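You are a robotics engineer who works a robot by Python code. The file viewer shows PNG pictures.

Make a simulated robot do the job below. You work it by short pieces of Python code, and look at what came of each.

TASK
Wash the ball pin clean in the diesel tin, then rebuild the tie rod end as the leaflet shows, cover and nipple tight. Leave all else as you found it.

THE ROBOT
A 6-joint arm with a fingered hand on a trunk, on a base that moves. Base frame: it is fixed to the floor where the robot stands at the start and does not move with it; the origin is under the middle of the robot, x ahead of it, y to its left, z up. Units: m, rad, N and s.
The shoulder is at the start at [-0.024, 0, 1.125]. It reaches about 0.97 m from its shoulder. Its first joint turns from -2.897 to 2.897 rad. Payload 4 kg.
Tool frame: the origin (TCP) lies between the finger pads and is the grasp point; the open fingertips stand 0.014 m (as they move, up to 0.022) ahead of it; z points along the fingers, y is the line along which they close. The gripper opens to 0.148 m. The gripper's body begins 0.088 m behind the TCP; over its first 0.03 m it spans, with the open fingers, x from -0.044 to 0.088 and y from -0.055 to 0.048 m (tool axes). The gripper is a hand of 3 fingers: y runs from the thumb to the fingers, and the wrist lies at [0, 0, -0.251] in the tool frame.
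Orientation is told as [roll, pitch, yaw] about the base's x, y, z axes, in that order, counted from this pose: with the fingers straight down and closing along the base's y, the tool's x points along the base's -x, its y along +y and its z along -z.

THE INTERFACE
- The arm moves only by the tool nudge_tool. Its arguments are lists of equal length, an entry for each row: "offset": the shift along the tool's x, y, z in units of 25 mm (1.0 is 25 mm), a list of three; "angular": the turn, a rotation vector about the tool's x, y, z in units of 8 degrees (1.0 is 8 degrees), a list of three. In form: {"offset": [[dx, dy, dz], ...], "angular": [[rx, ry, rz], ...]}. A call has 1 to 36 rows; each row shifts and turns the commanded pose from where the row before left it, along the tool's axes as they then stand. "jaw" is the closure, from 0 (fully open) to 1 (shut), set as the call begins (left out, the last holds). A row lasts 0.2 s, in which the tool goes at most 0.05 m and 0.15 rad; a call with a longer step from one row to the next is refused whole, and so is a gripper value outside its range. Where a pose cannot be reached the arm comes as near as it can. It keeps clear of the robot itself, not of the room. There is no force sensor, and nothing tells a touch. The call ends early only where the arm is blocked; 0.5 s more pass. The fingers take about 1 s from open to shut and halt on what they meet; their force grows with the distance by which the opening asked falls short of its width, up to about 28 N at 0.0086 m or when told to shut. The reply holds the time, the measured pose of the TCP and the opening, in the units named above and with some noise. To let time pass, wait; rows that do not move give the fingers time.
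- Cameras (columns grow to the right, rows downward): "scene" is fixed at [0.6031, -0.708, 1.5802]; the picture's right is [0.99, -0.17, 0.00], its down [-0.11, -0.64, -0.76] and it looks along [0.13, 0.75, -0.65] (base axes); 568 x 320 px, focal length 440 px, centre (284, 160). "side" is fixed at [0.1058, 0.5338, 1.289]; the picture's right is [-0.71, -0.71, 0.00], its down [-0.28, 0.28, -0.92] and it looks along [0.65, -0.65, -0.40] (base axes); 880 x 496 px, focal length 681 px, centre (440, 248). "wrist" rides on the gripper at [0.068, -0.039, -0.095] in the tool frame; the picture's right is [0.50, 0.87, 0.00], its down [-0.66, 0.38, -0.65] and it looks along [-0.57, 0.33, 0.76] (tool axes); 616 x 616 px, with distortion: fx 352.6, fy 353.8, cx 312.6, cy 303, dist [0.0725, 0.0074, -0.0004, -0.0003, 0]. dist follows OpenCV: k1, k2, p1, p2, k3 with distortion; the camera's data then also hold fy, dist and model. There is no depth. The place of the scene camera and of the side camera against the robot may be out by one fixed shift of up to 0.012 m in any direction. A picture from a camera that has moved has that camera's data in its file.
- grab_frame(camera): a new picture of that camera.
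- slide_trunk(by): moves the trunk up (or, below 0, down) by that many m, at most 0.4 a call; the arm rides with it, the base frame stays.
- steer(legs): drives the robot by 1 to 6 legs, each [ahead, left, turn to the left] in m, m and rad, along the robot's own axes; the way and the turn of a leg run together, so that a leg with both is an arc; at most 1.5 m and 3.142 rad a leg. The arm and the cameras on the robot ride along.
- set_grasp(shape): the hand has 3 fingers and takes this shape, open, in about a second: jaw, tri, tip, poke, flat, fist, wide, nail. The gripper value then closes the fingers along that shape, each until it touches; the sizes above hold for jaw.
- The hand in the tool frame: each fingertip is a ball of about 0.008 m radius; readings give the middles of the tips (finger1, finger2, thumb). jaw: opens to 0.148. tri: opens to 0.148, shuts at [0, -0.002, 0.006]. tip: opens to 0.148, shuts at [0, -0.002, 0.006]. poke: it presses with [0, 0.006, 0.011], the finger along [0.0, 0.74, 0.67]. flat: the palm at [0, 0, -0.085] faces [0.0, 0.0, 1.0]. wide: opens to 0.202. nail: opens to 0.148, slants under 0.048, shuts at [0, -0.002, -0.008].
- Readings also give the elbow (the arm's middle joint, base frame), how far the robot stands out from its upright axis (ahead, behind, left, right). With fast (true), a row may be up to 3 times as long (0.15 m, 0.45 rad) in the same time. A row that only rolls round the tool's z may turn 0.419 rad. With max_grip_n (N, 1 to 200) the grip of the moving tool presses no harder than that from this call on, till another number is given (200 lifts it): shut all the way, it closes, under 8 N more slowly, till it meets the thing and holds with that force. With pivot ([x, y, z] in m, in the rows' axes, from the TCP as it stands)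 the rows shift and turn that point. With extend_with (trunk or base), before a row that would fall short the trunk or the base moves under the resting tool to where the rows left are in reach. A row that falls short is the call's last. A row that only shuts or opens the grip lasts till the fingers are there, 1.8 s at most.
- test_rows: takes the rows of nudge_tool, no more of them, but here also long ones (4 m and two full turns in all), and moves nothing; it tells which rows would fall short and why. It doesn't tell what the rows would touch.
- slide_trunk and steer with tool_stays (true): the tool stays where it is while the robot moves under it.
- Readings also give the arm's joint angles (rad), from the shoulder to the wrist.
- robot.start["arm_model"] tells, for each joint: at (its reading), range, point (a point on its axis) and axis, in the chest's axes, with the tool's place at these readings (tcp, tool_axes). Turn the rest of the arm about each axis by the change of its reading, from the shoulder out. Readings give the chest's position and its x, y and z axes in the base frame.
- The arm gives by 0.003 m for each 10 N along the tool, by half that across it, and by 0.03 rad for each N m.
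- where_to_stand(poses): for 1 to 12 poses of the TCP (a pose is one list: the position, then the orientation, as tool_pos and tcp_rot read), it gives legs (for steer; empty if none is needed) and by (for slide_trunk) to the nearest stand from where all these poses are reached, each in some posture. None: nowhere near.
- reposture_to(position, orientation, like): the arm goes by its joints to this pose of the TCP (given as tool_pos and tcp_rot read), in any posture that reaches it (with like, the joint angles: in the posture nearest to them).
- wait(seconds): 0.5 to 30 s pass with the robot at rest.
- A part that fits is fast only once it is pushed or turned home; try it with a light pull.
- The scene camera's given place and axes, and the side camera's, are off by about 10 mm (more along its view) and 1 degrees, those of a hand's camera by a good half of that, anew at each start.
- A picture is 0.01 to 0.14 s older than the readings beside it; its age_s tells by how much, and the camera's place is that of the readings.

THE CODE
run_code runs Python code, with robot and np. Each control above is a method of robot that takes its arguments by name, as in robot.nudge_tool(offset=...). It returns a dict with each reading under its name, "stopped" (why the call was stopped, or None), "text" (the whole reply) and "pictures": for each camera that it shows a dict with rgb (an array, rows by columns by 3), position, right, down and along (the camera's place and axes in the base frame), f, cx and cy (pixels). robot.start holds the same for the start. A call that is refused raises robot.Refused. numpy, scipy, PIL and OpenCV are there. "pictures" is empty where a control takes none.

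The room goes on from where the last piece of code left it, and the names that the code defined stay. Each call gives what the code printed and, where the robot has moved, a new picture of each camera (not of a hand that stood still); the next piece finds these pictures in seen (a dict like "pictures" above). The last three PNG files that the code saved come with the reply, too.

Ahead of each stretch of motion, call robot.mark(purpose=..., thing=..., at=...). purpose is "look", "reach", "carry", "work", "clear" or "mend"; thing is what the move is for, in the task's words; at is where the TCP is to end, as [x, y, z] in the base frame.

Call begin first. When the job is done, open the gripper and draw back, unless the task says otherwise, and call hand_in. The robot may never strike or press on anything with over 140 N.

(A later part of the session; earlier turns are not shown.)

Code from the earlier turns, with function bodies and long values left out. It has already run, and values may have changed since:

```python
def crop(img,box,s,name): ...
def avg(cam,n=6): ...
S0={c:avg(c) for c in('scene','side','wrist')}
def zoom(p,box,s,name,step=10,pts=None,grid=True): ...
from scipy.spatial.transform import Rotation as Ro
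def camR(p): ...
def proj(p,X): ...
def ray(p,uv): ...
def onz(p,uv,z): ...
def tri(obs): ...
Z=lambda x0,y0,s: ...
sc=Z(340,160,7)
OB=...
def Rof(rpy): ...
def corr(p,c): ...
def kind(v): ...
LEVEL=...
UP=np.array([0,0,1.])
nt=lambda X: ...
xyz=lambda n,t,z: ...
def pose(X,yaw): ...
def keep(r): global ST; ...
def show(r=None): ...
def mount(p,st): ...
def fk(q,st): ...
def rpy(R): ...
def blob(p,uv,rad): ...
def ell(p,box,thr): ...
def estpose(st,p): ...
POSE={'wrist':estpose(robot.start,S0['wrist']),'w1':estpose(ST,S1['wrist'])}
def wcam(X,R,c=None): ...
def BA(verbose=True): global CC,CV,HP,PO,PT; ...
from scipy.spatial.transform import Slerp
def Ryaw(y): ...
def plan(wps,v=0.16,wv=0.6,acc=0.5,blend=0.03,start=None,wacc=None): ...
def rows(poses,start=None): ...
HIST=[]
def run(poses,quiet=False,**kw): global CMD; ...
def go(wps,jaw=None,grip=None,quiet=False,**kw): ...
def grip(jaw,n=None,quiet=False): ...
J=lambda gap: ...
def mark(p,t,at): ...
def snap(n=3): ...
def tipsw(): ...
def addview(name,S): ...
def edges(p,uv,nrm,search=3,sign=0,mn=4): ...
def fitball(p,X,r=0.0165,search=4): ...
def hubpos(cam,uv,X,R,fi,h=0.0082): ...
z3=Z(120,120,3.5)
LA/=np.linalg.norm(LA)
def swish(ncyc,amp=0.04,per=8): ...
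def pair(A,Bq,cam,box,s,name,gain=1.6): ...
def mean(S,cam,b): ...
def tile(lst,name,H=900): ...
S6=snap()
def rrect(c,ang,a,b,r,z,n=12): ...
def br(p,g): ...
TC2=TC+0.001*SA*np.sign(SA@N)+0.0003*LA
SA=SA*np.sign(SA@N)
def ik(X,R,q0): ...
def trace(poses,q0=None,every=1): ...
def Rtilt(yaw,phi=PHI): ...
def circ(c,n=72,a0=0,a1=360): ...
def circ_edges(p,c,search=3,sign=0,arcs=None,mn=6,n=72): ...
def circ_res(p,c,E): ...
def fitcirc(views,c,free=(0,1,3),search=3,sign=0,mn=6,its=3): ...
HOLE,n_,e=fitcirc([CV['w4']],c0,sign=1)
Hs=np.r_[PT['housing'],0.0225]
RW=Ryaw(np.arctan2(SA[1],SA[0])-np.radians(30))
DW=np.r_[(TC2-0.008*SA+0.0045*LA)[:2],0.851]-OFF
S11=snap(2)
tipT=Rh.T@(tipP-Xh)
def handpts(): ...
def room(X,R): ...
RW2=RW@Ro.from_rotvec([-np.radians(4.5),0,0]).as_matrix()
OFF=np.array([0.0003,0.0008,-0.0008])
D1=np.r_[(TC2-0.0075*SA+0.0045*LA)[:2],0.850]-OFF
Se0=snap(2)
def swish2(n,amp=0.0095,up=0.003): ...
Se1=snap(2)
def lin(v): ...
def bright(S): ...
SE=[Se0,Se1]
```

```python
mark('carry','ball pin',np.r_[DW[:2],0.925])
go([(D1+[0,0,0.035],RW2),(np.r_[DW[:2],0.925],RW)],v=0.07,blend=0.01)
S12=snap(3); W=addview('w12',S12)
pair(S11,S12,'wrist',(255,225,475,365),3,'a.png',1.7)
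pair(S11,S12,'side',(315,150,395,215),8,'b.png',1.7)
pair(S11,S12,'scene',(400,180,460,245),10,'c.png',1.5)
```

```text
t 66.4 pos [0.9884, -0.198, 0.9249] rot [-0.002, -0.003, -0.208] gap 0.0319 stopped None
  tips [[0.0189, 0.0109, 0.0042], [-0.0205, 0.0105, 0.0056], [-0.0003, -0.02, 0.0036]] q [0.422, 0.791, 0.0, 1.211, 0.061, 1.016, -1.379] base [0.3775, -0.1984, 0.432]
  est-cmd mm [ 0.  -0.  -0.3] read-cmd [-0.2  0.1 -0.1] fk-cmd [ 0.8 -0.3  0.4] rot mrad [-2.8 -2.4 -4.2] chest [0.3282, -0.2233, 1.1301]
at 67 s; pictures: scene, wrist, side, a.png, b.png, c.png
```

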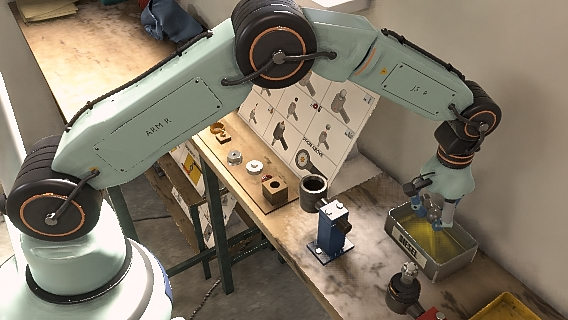

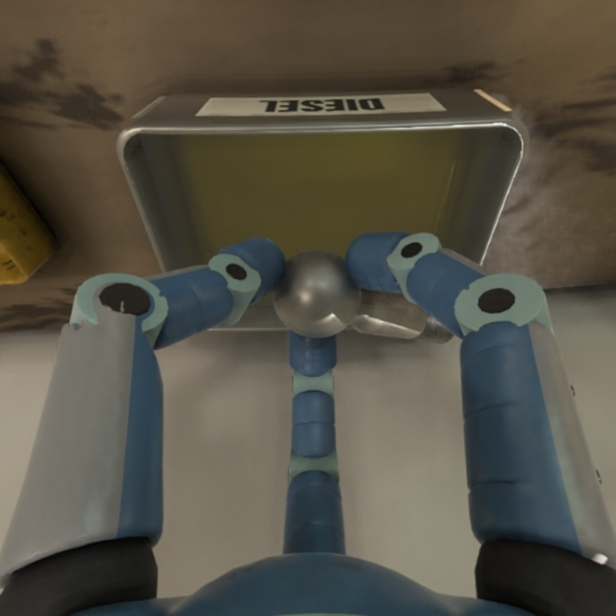

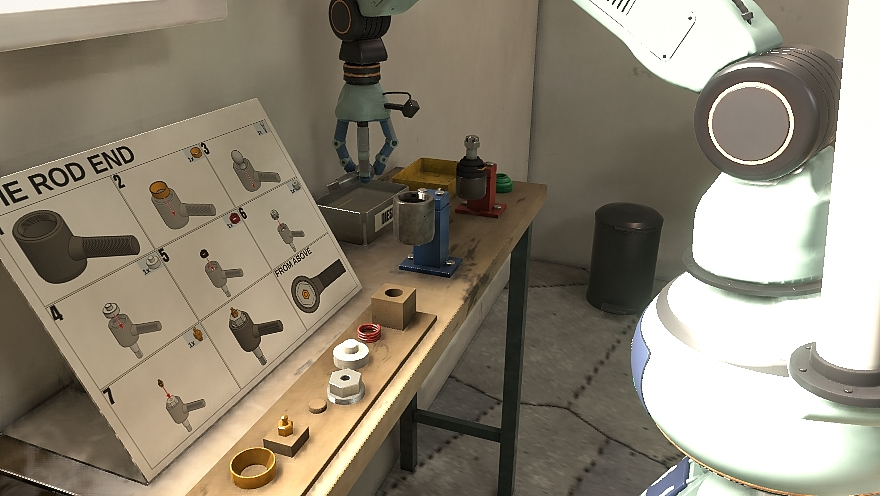

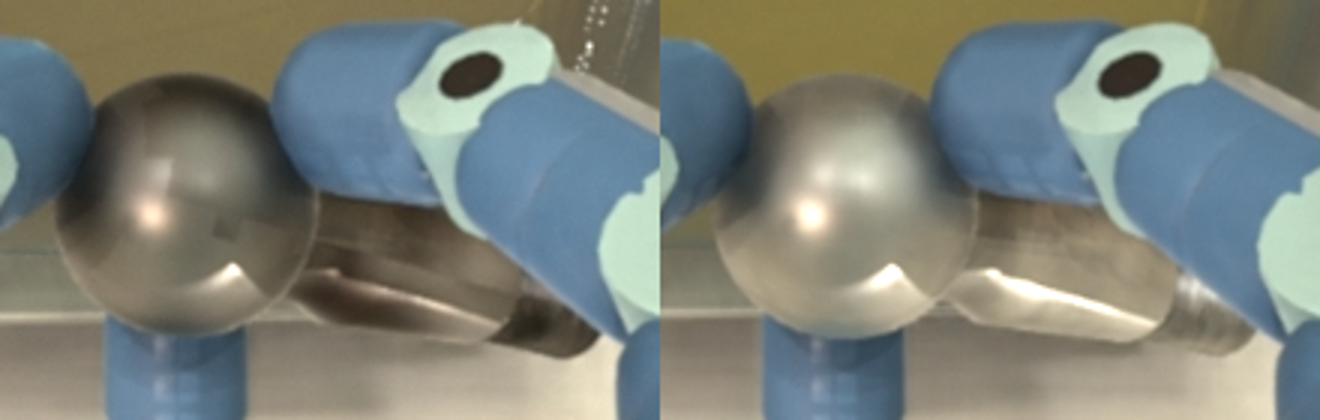

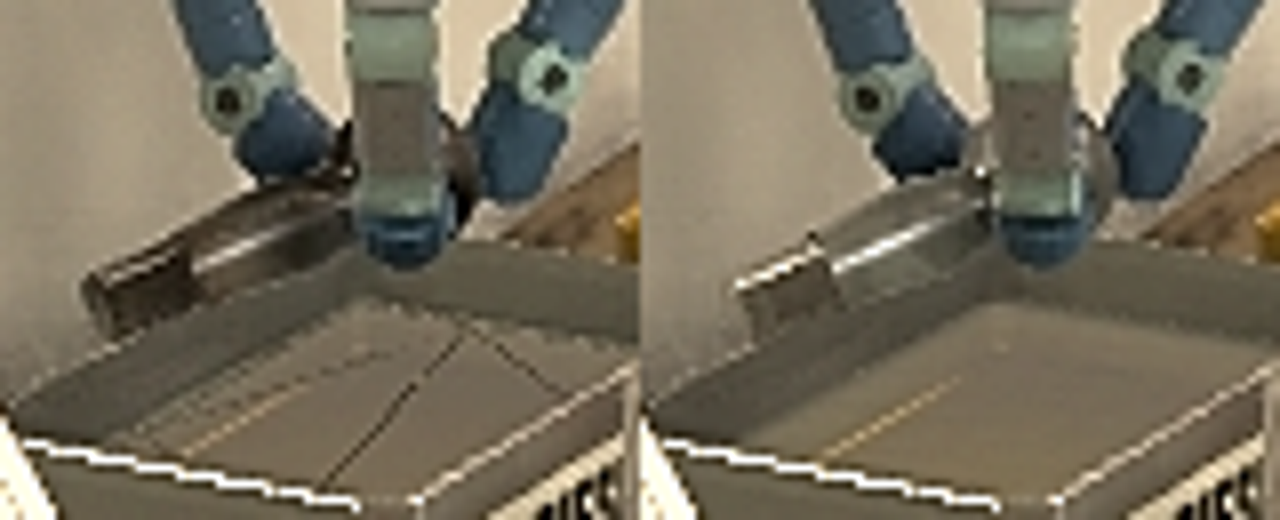

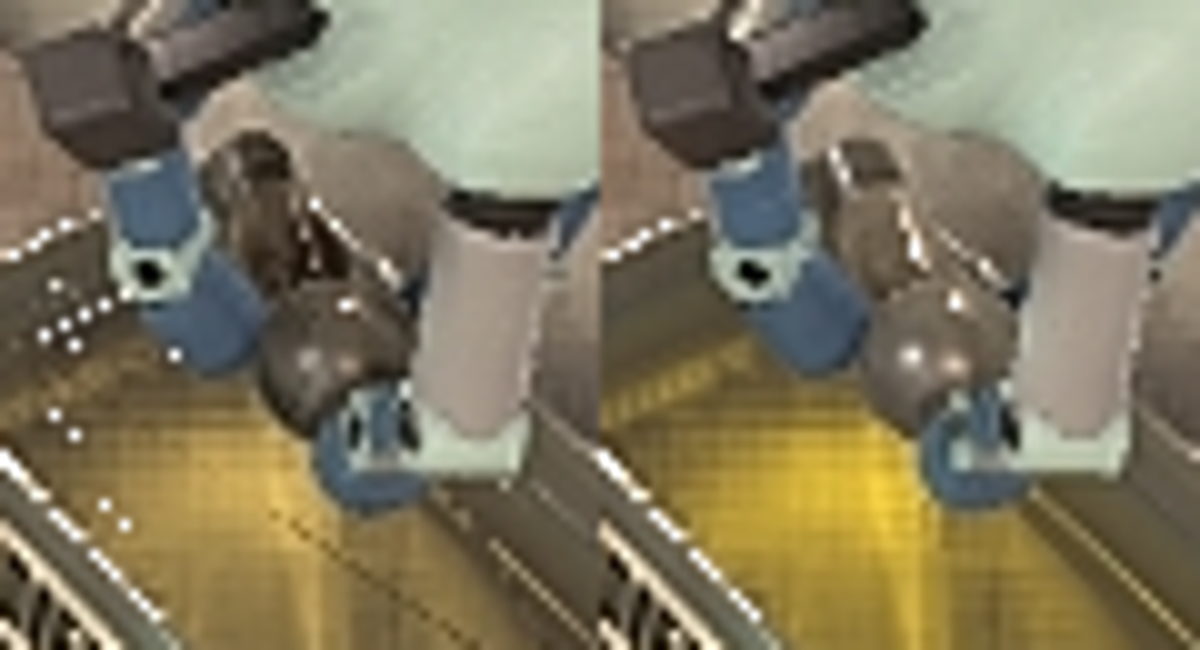

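```python
keep(robot.wait(seconds=2))
Xh,Rh=HIST[-1]['est']
uv,r_=fitball(W,Xh+Rh@[0,0,.003]); d=ray(W,uv); ballT=Rh.T@(onz(W,uv,Xh[2]-0.003)-Xh); print(ballT,r_)
ballT=np.array([-0.0002,0.001,0.003])
RB=Rtilt(0.6,np.radians(76.5)); print(RB@(tipT+[0,0,.0004]-ballT))
OFFB=np.array([0.0002,0.0010,-0.0007])
GB=np.r_[HOLE[:2],0.9030]-RB@ballT-OFFB
sl=Slerp([0,1],Ro.from_matrix([RB,RW]))
WP=[(np.r_[DW[:2],0.975],RW),(xyz(0.76,0.51,1.035),RW),(xyz(0.63,0.335,1.05),sl(0.6).as_matrix()),(GB+[0,0,0.08],RB),(GB+[0,0,0.048],RB)]
mark('carry','ball pin',GB)
go(WP,v=0.15,wv=0.6,acc=0.35,blend=[0.02,0.05,0.05,0.015])
S13=snap(2); W=addview('w13',S13)
Xh,Rh=HIST[-1]['est']
pp=np.vstack([circ(HOLE,24),Xh+Rh@tipT])
zoom(W,(250,220,616,440),3.6,'a.png',20,pts=proj(W,pp)-.5)
zoom(S13['scene'],(240,130,310,210),12,'c.png',pts=proj(CV['scene'],pp)-.5)
zoom(S13['side'],(350,190,440,320),8,'b.png')
```

```text
[0.0005 0.0013 0.003 ] 0.016654927141589067
[ 0.0004  0.0003 -0.0731]
t 74.4 pos [0.6983, 0.0042, 0.9521] rot [-1.335, -0.003, 0.596] gap 0.0319 stopped None
  tips [[0.0189, 0.0109, 0.0042], [-0.0205, 0.0105, 0.0056], [-0.0003, -0.02, 0.0036]] q [-0.658, 0.799, 0.0, 1.916, -1.061, 1.56, -0.243] base [0.3775, -0.1984, 0.432]
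  est-cmd mm [ 0.6  2.4 -1.2] read-cmd [ 0.6  2.6 -1.3] fk-cmd [0.8 0.5 0.1] rot mrad [ 1.1 -1.4 -3.2] chest [0.3281, -0.2232, 1.1301]
at 74 s; pictures: scene, wrist, side, a.png, c.png, b.png
```

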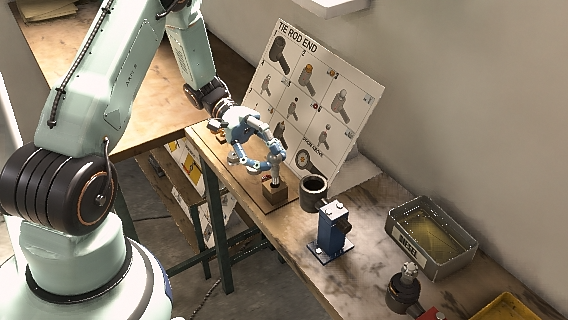

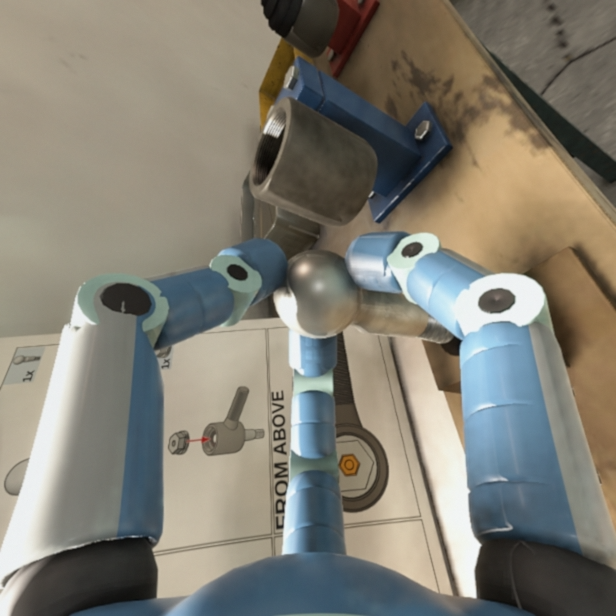

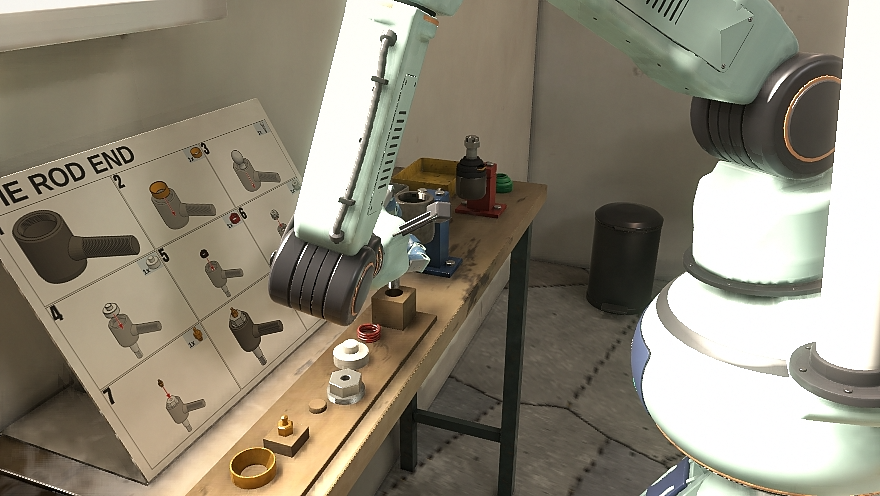

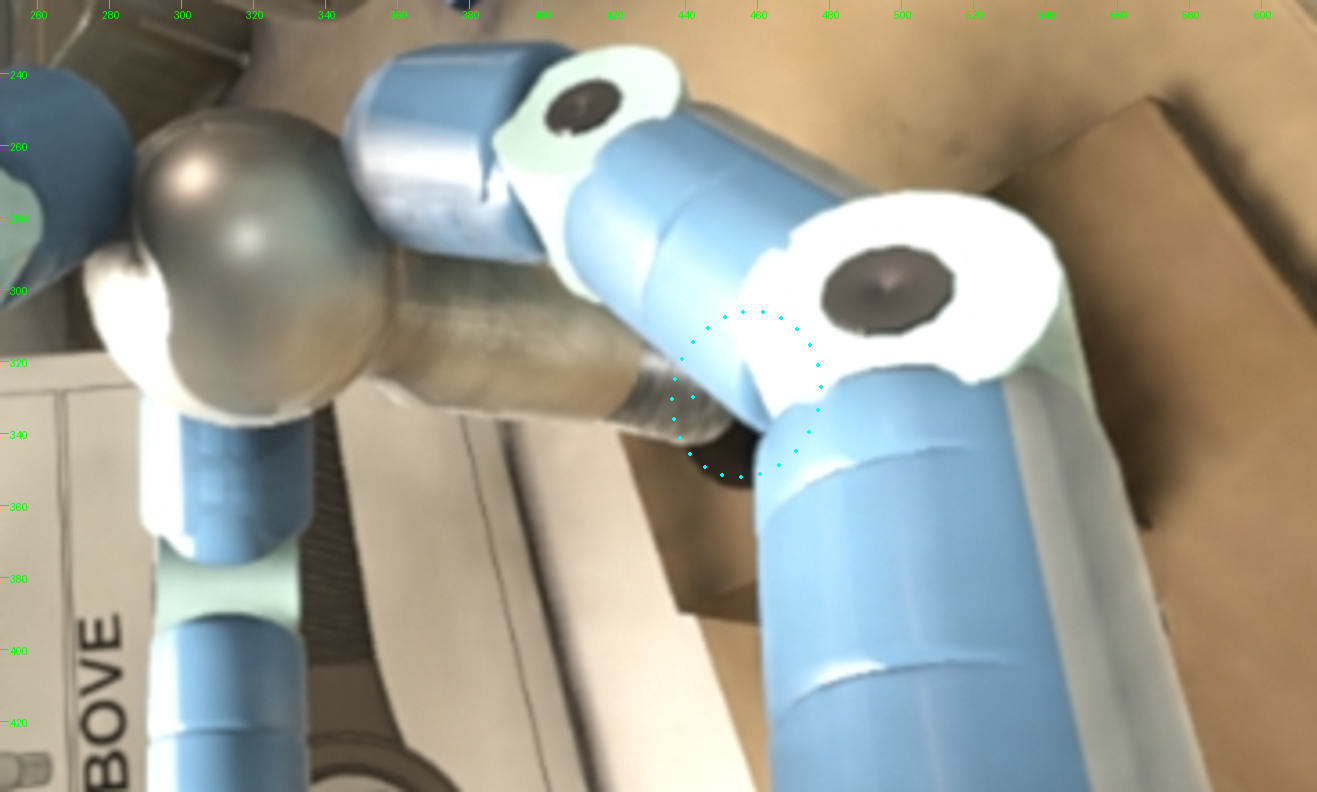

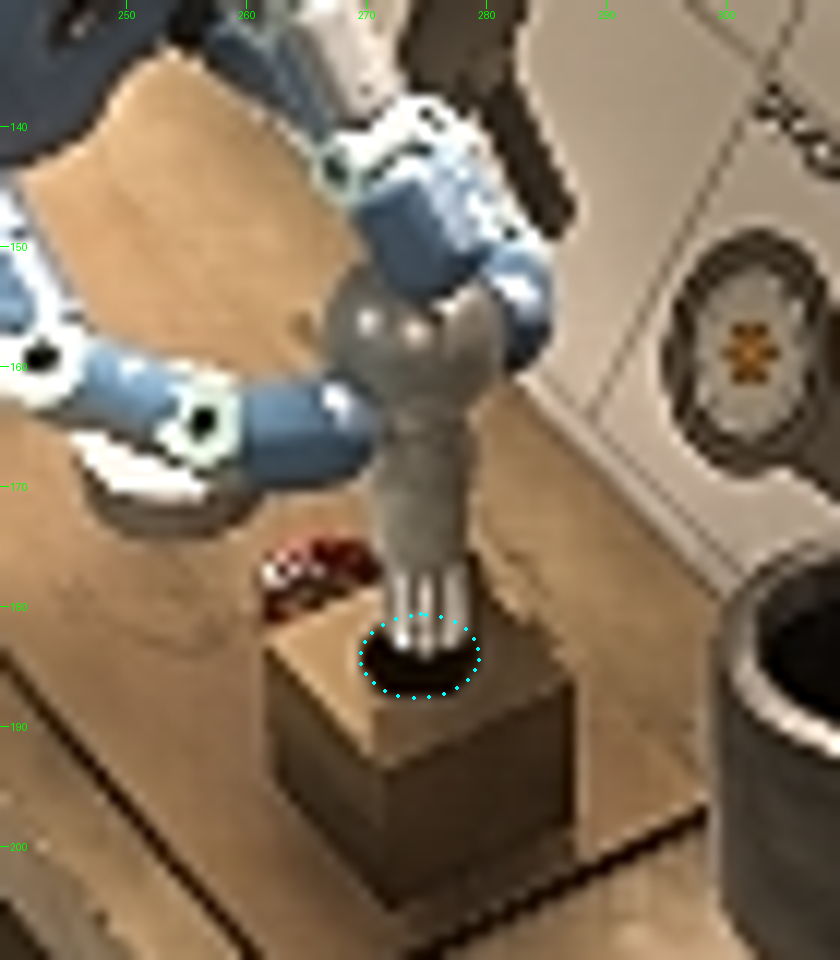

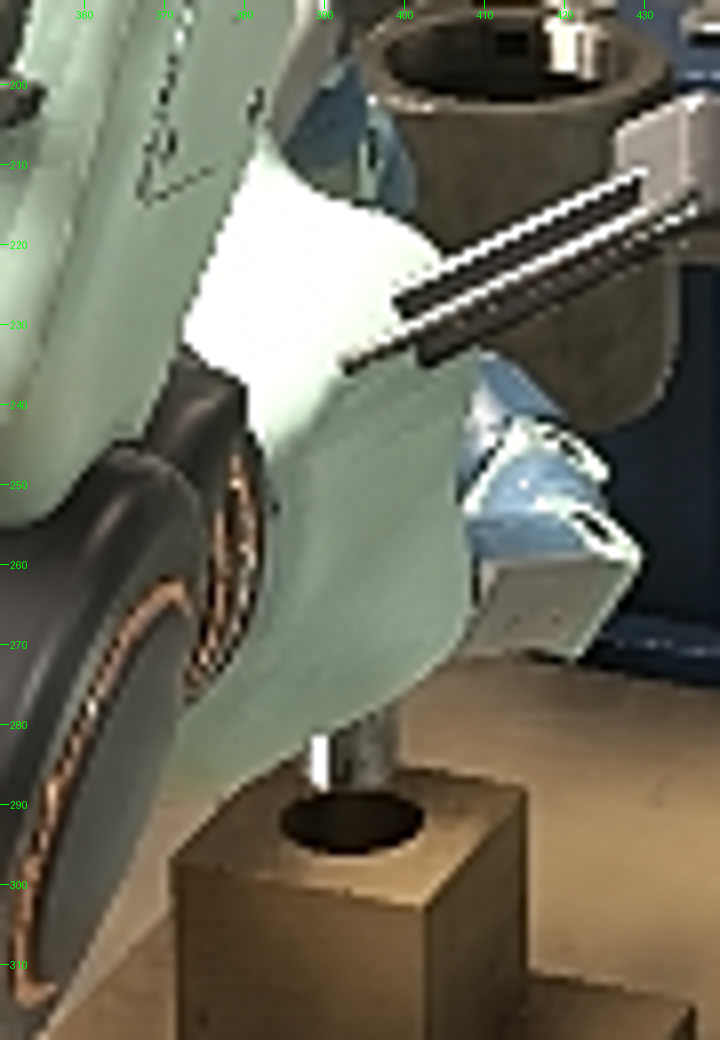

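```python
G2=GB+[-0.0007,0.0005,0.0005]
mark('carry','ball pin',G2)
go([(G2+[0,0,0.036],None),(G2,None)],v=0.06,blend=0.008)
mark('clear','ball pin',G2)
grip(J(0.056),200)
S14=snap(2); W=addview('w14',S14)
pp=proj(W,np.array([PT[k] for k in PT]))
zoom(W,(160,0,480,260),4,'a.png',20,pts=pp-.5)
zoom(W,(160,240,616,616),3,'b.png',20,pts=pp-.5)
pp=proj(CV['w13'],np.array([PT[k] for k in PT]))
zoom(CV['w13'],(220,30,480,240),5,'c.png',20,pts=pp-.5)
```

```text
t 75.7 pos [0.6961, 0.0032, 0.9052] rot [-1.335, -0.003, 0.596] gap 0.0314 stopped None
  tips [[0.0189, 0.0109, 0.0042], [-0.0205, 0.0105, 0.0056], [-0.0003, -0.02, 0.0036]] q [-0.651, 0.915, 0.0, 1.868, -1.07, 1.524, -0.187] base [0.3775, -0.1984, 0.432]
  est-cmd mm [-0.2  1.1 -0.4] read-cmd [-0.9  1.1 -0.7] fk-cmd [ 1.  -0.1  0. ] rot mrad [ 1.2 -0.9 -4.2] chest [0.3282, -0.2232, 1.1301]
t 77.1 pos [0.6985, 0.0027, 0.9061] rot [-1.335, -0.002, 0.596] gap 0.0569 stopped None
  tips [[0.0314, 0.0184, 0.0059], [-0.0309, 0.0173, 0.006], [0.0, -0.035, 0.0057]] q [-0.651, 0.913, 0.0, 1.869, -1.07, 1.524, -0.187] base [0.3775, -0.1984, 0.432]
  est-cmd mm [0.9 1.2 0.6] read-cmd [1.5 0.6 0.2] fk-cmd [ 0.9 -0.2  0.8] rot mrad [ 1.5 -0.5 -3.9] chest [0.328, -0.2233, 1.1301]
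at 77 s; pictures: scene, wrist, side, a.png, b.png, c.png
```

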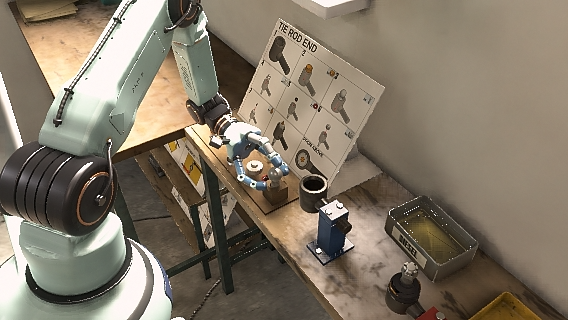

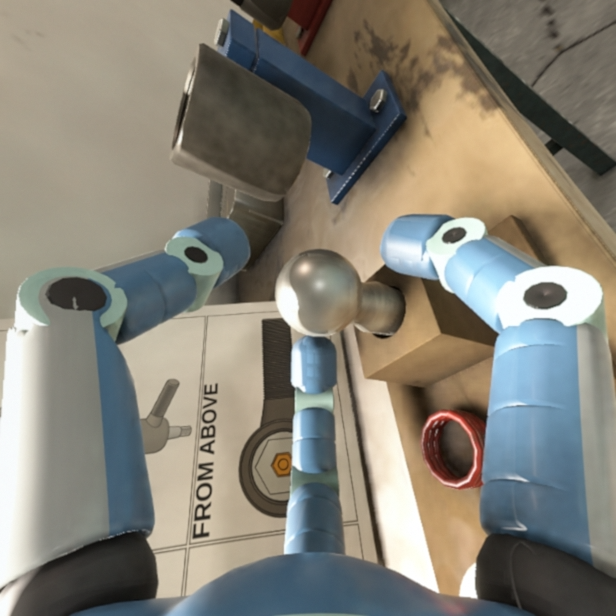

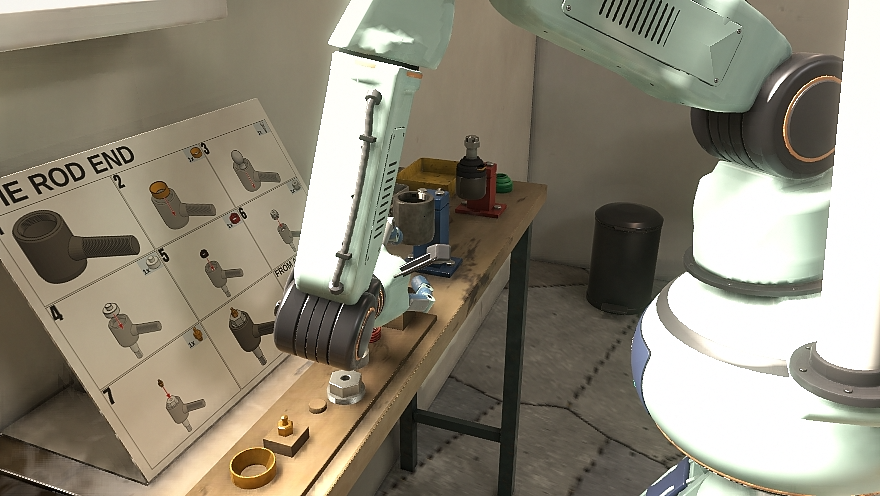

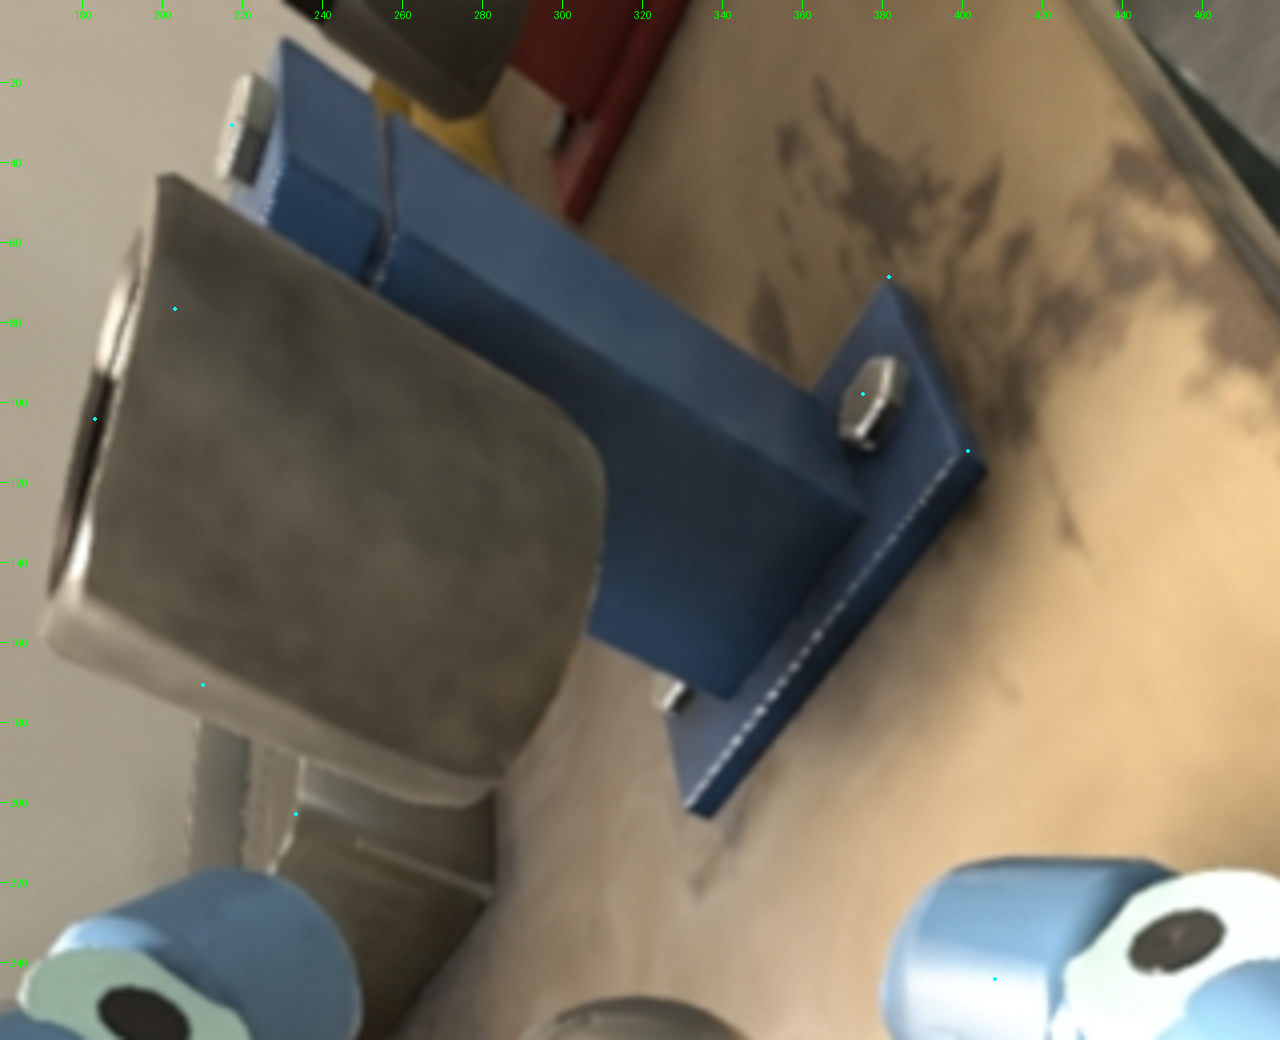

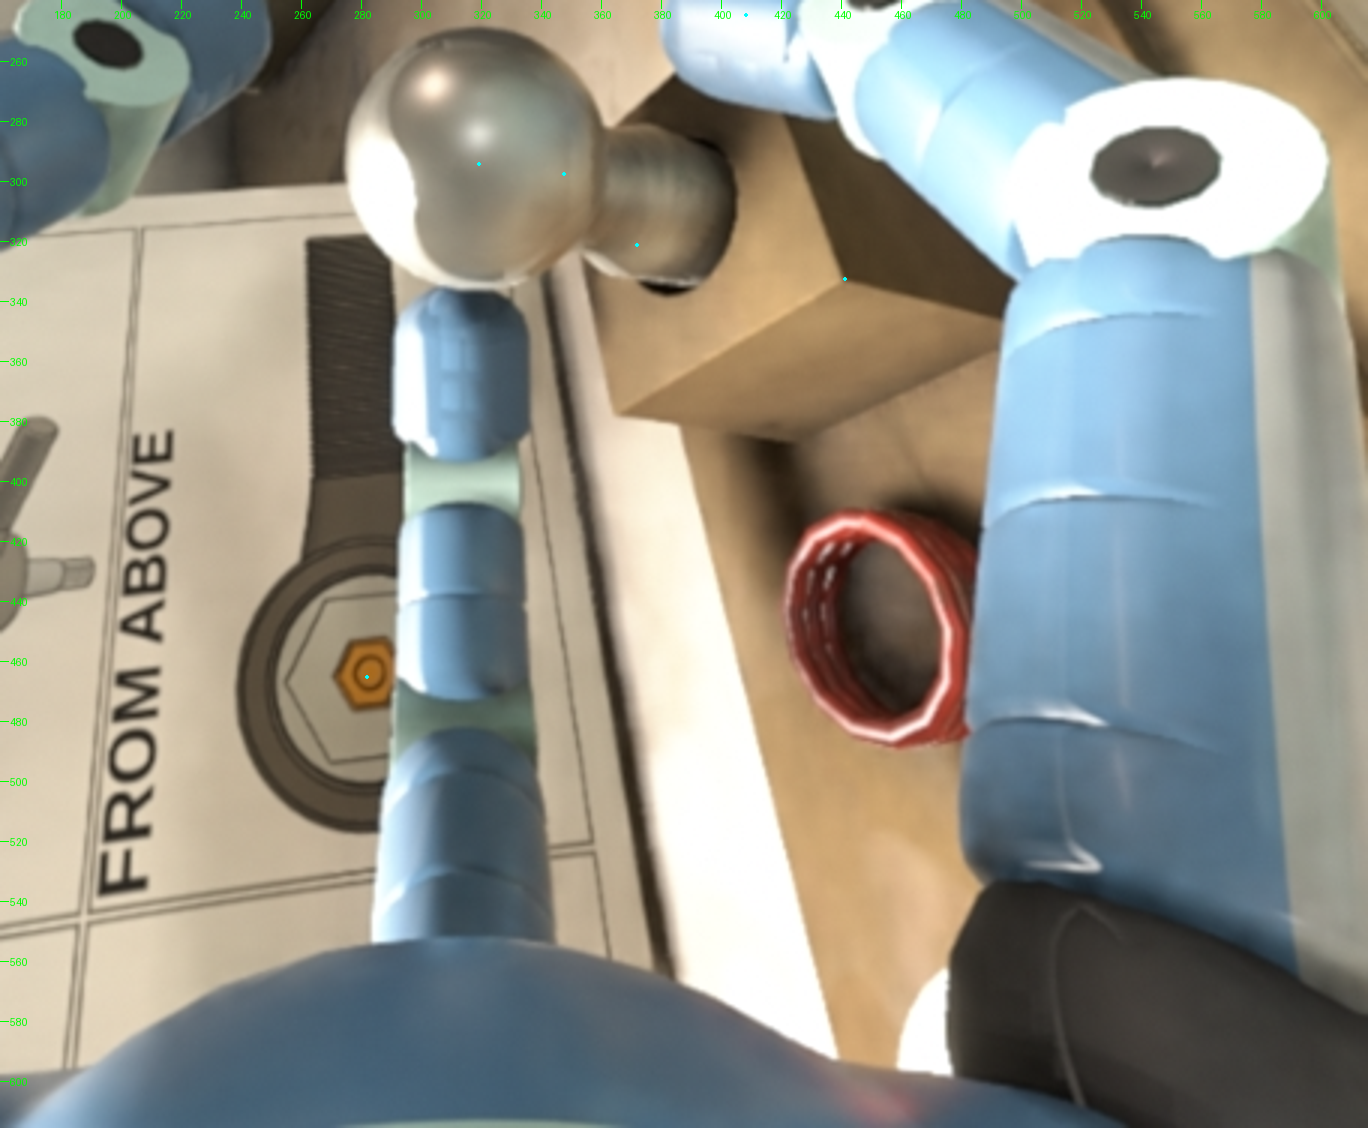

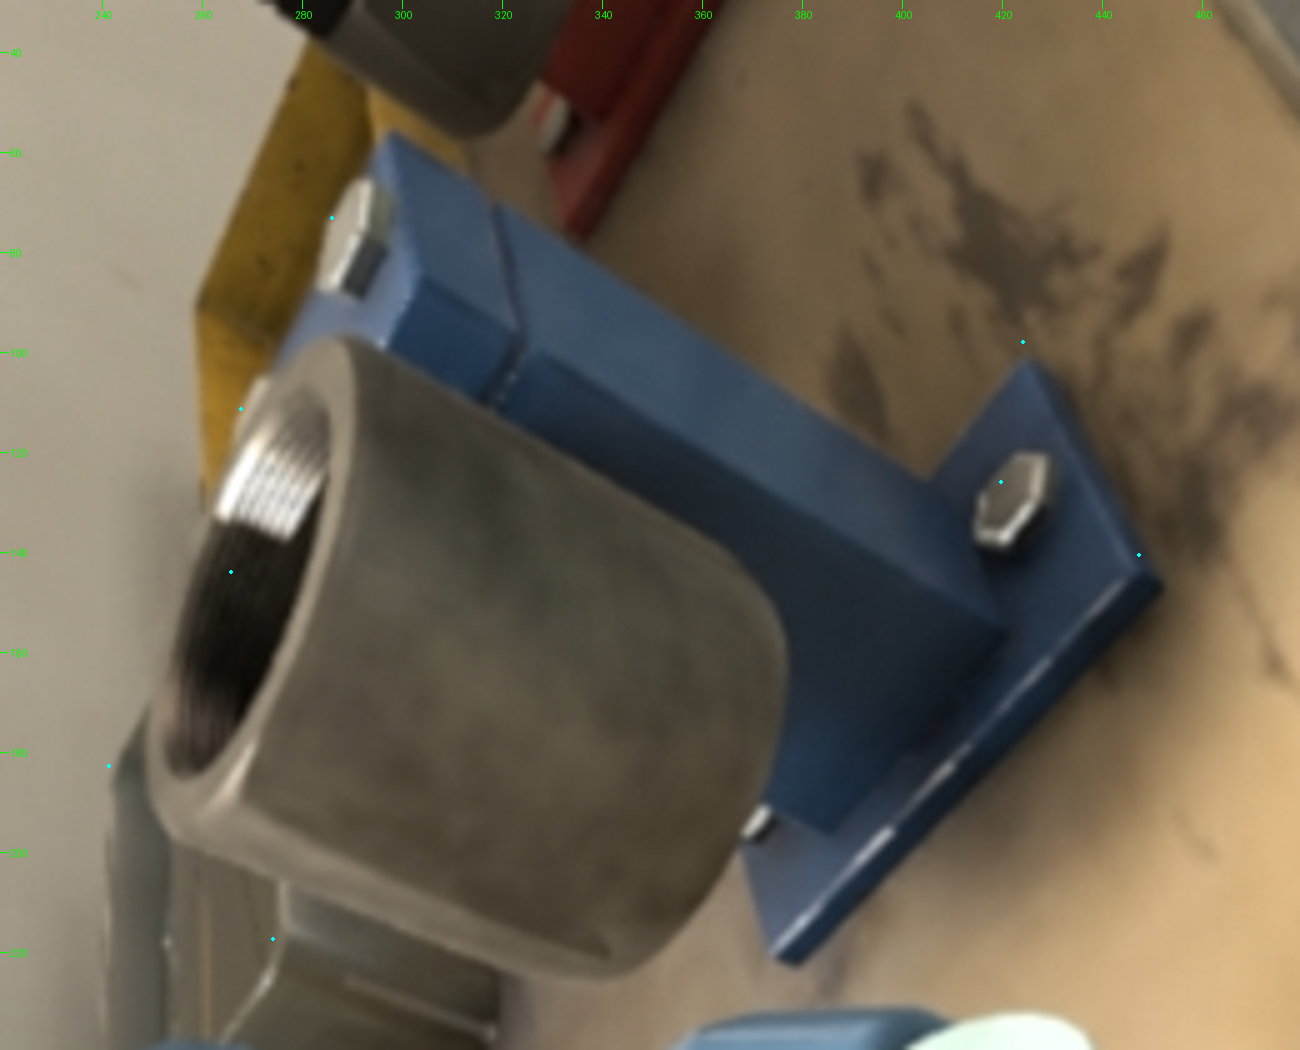

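```python
a14=Z(160,0,4); b14=Z(160,240,3); c13=Z(220,30,5); z9=Z(120,120,3.2); z7=Z(220,110,5)
for k,uv in dict(bolt3=a14(868,402),plate_nl=a14(964,447),plate_nr=a14(887,280),bolt1=a14(236,126),blk_nl_top=b14(843,279),leaf_nip=b14(370,674)).items(): OB[k]['w14']=uv
for k,uv in dict(bolt3=c13(1012,499),plate_nl=c13(1140,566),plate_nr=c13(1026,358),bolt1=c13(346,234)).items(): OB[k]['w13']=uv
OB['plate_fl']=dict(w14=a14(685,803),w13=c13(772,956),w9=z9(699,274))
OB['blk_fl_top']=dict(w14=b14(615,413),w9=z9(774,834),side=sc(220,965))
OB['blk_nl_top']['w9']=z9(1018,689); OB['blk_nl_top']['w7']=z7(733,357); OB['blk_nr_top']['w7']=z7(388,140); OB['blk_fr_top']['w7']=z7(207,482); OB['boardc2']['w7']=z7(95,470)
OB['blk_nl_top']['w3']=z3(905,380); OB['blk_nr_top']['w3']=z3(598,205); OB['leaf_nip']['w3']=z3(558,938)
LEVEL[0].append('blk_fl_top'); LEVEL[3].append('plate_fl')
for v in('w4','w7'):
    c,_,_=fitcirc([CV[v]],HOLE,sign=1,search=4); OB.setdefault('hole',{})[v]=tuple(proj(CV[v],c[:3])[0])
for v in('side','scene'):
    c,_,_=fitcirc([dict(CV[v],rgb=S6[v]['rgb'])],HOLE,sign=1,search=2); OB['hole'][v]=tuple(proj(CV[v],c[:3])[0])
LEVEL[0].append('hole')
for v in('w1','w4'):
    c,_,_=fitcirc([CV[v]],Hs,sign=1,search=5); OB['housing'][v]=tuple(proj(CV[v],c[:3])[0])
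for k in('leaf_bl','nipblk_nr'): OB.pop(k)
LEVEL.pop(1)
for v in list(POSE):
    if not any(v in o for o in OB.values()): POSE.pop(v)
BA()
```

```text
[[ 0.0005  0.0069 -0.0063 -0.0081 -0.0055  0.0045]
 [ 0.006   0.0034  0.0254 -0.0072  0.011  -0.0034]
 [-0.0005 -0.0013 -0.0083 -0.0011  0.0018  0.0014]] 49.45663034272018 sd mount [0.0004 0.0005 0.0007 0.0016 0.002  0.0018]
[ 0.0781  0.0082 -0.0151  0.0665  0.0091 -0.047 ]
[[-0.0003 -0.0005 -0.     -0.     -0.     -0.0001]
 [ 0.0001  0.0003 -0.0001  0.0003 -0.0003  0.0002]
 [ 0.0005 -0.0004  0.     -0.0002  0.0001 -0.0002]
 [ 0.0004 -0.0002 -0.0001 -0.0001  0.     -0.0001]
 [-0.0005  0.0001 -0.      0.0003  0.0002 -0.0002]
 [ 0.      0.0003 -0.0002  0.0001  0.0001  0.0001]
 [ 0.0001  0.0001  0.0002 -0.0001 -0.0002  0.0001]
 [-0.0002 -0.0008  0.001  -0.0007  0.     -0.0003]
 [-0.0003  0.0005 -0.0003  0.0004  0.0002  0.0002]]
ball [0.6998 0.0004 0.9022] [0.0005 0.0005 0.0007] {'wrist': [0.2, -0.3], 'side': [-0.0, -0.2], 'scene': [-0.4, 0.1], 'w1': [0.3, -0.3], 'w2': [-0.3, 0.2]}
coverhole [0.6171 0.1458 0.849 ] [0.0006 0.0008 0.0008] {'wrist': [-0.0, 0.1], 'side': [0.2, 0.1], 'scene': [0.2, 0.2], 'w1': [0.0, 0.2]}
boardc [ 0.6693 -0.0472  0.827 ] [0.0005 0.0005 0.0009] {'wrist': [-0.6, 0.0], 'side': [0.1, 0.3], 'scene': [-0.2, 0.1], 'w1': [0.2, 0.8], 'w2': [-0.1, -0.1]}
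blk_nl_top [0.6712 0.0113 0.8678] [0.0004 0.0005 0.0005] {'side': [-0.2, 0.3], 'scene': [-0.0, -1.1], 'w1': [-0.0, -0.3], 'w2': [0.1, 0.5], 'w14': [0.1, -0.2], 'w9': [0.1, 0.0], 'w7': [-0.3, -0.2], 'w3': [0.0, 0.1]}
blk_nr_top [ 0.689  -0.0277  0.8677] [0.0004 0.0004 0.0006] {'wrist': [-0.3, 0.8], 'side': [-0.1, -0.0], 'scene': [0.4, 1.1], 'w1': [-0.2, -0.8], 'w2': [0.2, -0.1], 'w7': [0.2, 0.5], 'w3': [-0.1, -0.0]}
nipblk_nl [0.5736 0.2447 0.8413] [0.001  0.0011 0.0011] {'wrist': [-0.1, -0.5], 'side': [-0.1, -0.1], 'scene': [-0.1, -0.7]}
ringtop [0.5808 0.2819 0.8407] [0.001  0.0012 0.0012] {'wrist': [0.1, 1.7], 'side': [0.1, 0.2], 'scene': [0.1, 0.7]}
leaf_nip [0.7807 0.0797 0.8645] [0.0007 0.0007 0.0006] {'wrist': [0.7, -0.5], 'side': [0.1, -0.2], 'scene': [-0.0, -0.2], 'w1': [-0.1, 0.2], 'w2': [0.1, -0.4], 'w14': [-0.4, 0.1], 'w3': [-0.2, -0.2]}
housing [ 0.766  -0.0978  0.9553] [0.0006 0.0005 0.0008] {'side': [-0.1, 0.2], 'scene': [0.3, -0.4], 'w1': [0.0, 0.2], 'w4': [0.0, -0.2]}
bolt1 [ 0.7809 -0.1657  0.943 ] [0.0006 0.0006 0.0006] {'side': [0.5, 0.1], 'scene': [0.2, -0.4], 'w1': [0.1, -0.4], 'w14': [-0.1, 0.2], 'w13': [-0.4, 0.1]}
bolt2 [ 0.8064 -0.1539  0.9432] [0.001  0.0011 0.0007] {'side': [0.1, 0.3], 'scene': [0.2, -0.1]}
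bolt3 [ 0.7645 -0.1729  0.8319] [0.0007 0.0007 0.0008] {'side': [0.0, 0.6], 'scene': [0.5, 0.4], 'w1': [0.2, -0.0], 'w14': [-0.1, -0.4], 'w13': [-0.2, 0.2]}
plate_nl [ 0.7426 -0.1501  0.8277] [0.0007 0.0007 0.0008] {'side': [0.5, -0.4], 'scene': [-0.4, -0.9], 'w1': [-0.7, 0.0], 'w14': [0.2, 0.5], 'w13': [0.2, -0.0]}
plate_nr [ 0.7676 -0.2035  0.8274] [0.0006 0.0007 0.0008] {'side': [-0.1, 0.0], 'scene': [-0.0, 0.0], 'w1': [-0.1, 0.7], 'w14': [0.1, -0.2], 'w13': [0.1, -0.3]}
castle [ 0.8723 -0.3358  0.9794] [0.0012 0.0014 0.0013] {'side': [-0.3, -0.2], 'scene': [-0.2, 0.3]}
tin_nl [ 0.9231 -0.1372  0.8789] [0.0015 0.0015 0.0011] {'side': [-0.4, -0.2], 'scene': [-0.3, 1.0]}
tin_fr [ 1.0681 -0.2459  0.8788] [0.0017 0.0013 0.0011] {'side': [0.1, 0.0], 'scene': [0.0, -0.1]}
leaf_tr [0.941  0.0268 1.0846] [0.0013 0.0011 0.001 ] {'side': [-0.1, -0.2], 'scene': [-0.1, 0.4]}
blk_fr_top [ 0.7281 -0.0106  0.8676] [0.0005 0.0005 0.0007] {'w1': [0.2, -0.6], 'w2': [-0.2, -0.0], 'scene': [0.1, -0.3], 'w7': [0.0, 0.2]}
boardc2 [ 0.7557 -0.0084  0.827 ] [0.0007 0.0006 0.001 ] {'w1': [-0.3, 0.6], 'w2': [-0.0, -0.1], 'w7': [0.2, -0.1]}
plate_fl [ 0.8184 -0.1171  0.8275] [0.0012 0.001  0.0009] {'w14': [0.3, 0.5], 'w13': [0.1, -0.9], 'w9': [-0.4, 0.0]}
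blk_fl_top [0.7106 0.0288 0.8676] [0.0007 0.0005 0.0007] {'w14': [0.1, 0.1], 'w9': [-0.0, -0.0], 'side': [0.1, -0.4]}
hole [0.7    0.0006 0.8678] [0.0005 0.0005 0.0006] {'w4': [0.3, 0.3], 'w7': [-0.2, -0.5], 'side': [-0.2, 0.0], 'scene': [0.1, -0.1]}
[-0.4  0.1  0.1 -0.5 -0.3 -0.2  0.1  0.2  0.2  0.5  0.1  0.3 -0.2  0.7 -0.4  0.1 -0.5 -0.3  0.2 -0.8  0.2 -0.2 -0.1  0.1 -0.1 -0.   0.7  0.4 -0.1
 -0.2 -0.  -0.2  1.   0.6 -0.4 -0.3  1.4 -0.1  0.8 -0.  -1.7  0.6 -3.2 -0.1]
at 77 s; pictures: none, as the robot has not moved
```

```python
ZB=0.827
SD=dict(CV['side'],rgb=avg('side',6)['rgb']); SD0=dict(CV['side'],rgb=S0['side']['rgb']); SC0=dict(CV['scene'],rgb=S0['scene']['rgb'])
W4=CV['w4']; W1=CV['w1']; W0=CV['wrist']
# side camera lies at azimuth ~152 deg from the bush: near arc 70..235, far arc 250..415
rb,n_,e=fitcirc([(SD0,[(75,230)])],[0.5808,0.2819,ZB,0.021],search=2.5); print('ring bottom',rb,n_,e)
rt,n_,e=fitcirc([(SD0,None)],[rb[0],rb[1],0.8407,0.0205],free=(0,1,2,3),search=2); print('ring top',rt,n_,e)
zoom(SD0,(220,405,320,496),13,'a.png',pts=proj(SD0,np.vstack([circ(rb,36),circ(rt,36)]))-.5)
zoom(W4,(320,150,610,340),4.6,'b.png',20,pts=proj(W4,np.vstack([circ(rb,36),circ(rt,36)]))-.5)
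zoom(SD0,(318,315,392,410),13,'c.png')
```

```text
ring bottom [0.582  0.2813 0.827  0.0202] 31 0.09
ring top [0.2917 0.4263 1.1118 0.0074] 66 0.27
at 77 s; pictures: a.png, b.png, c.png
```

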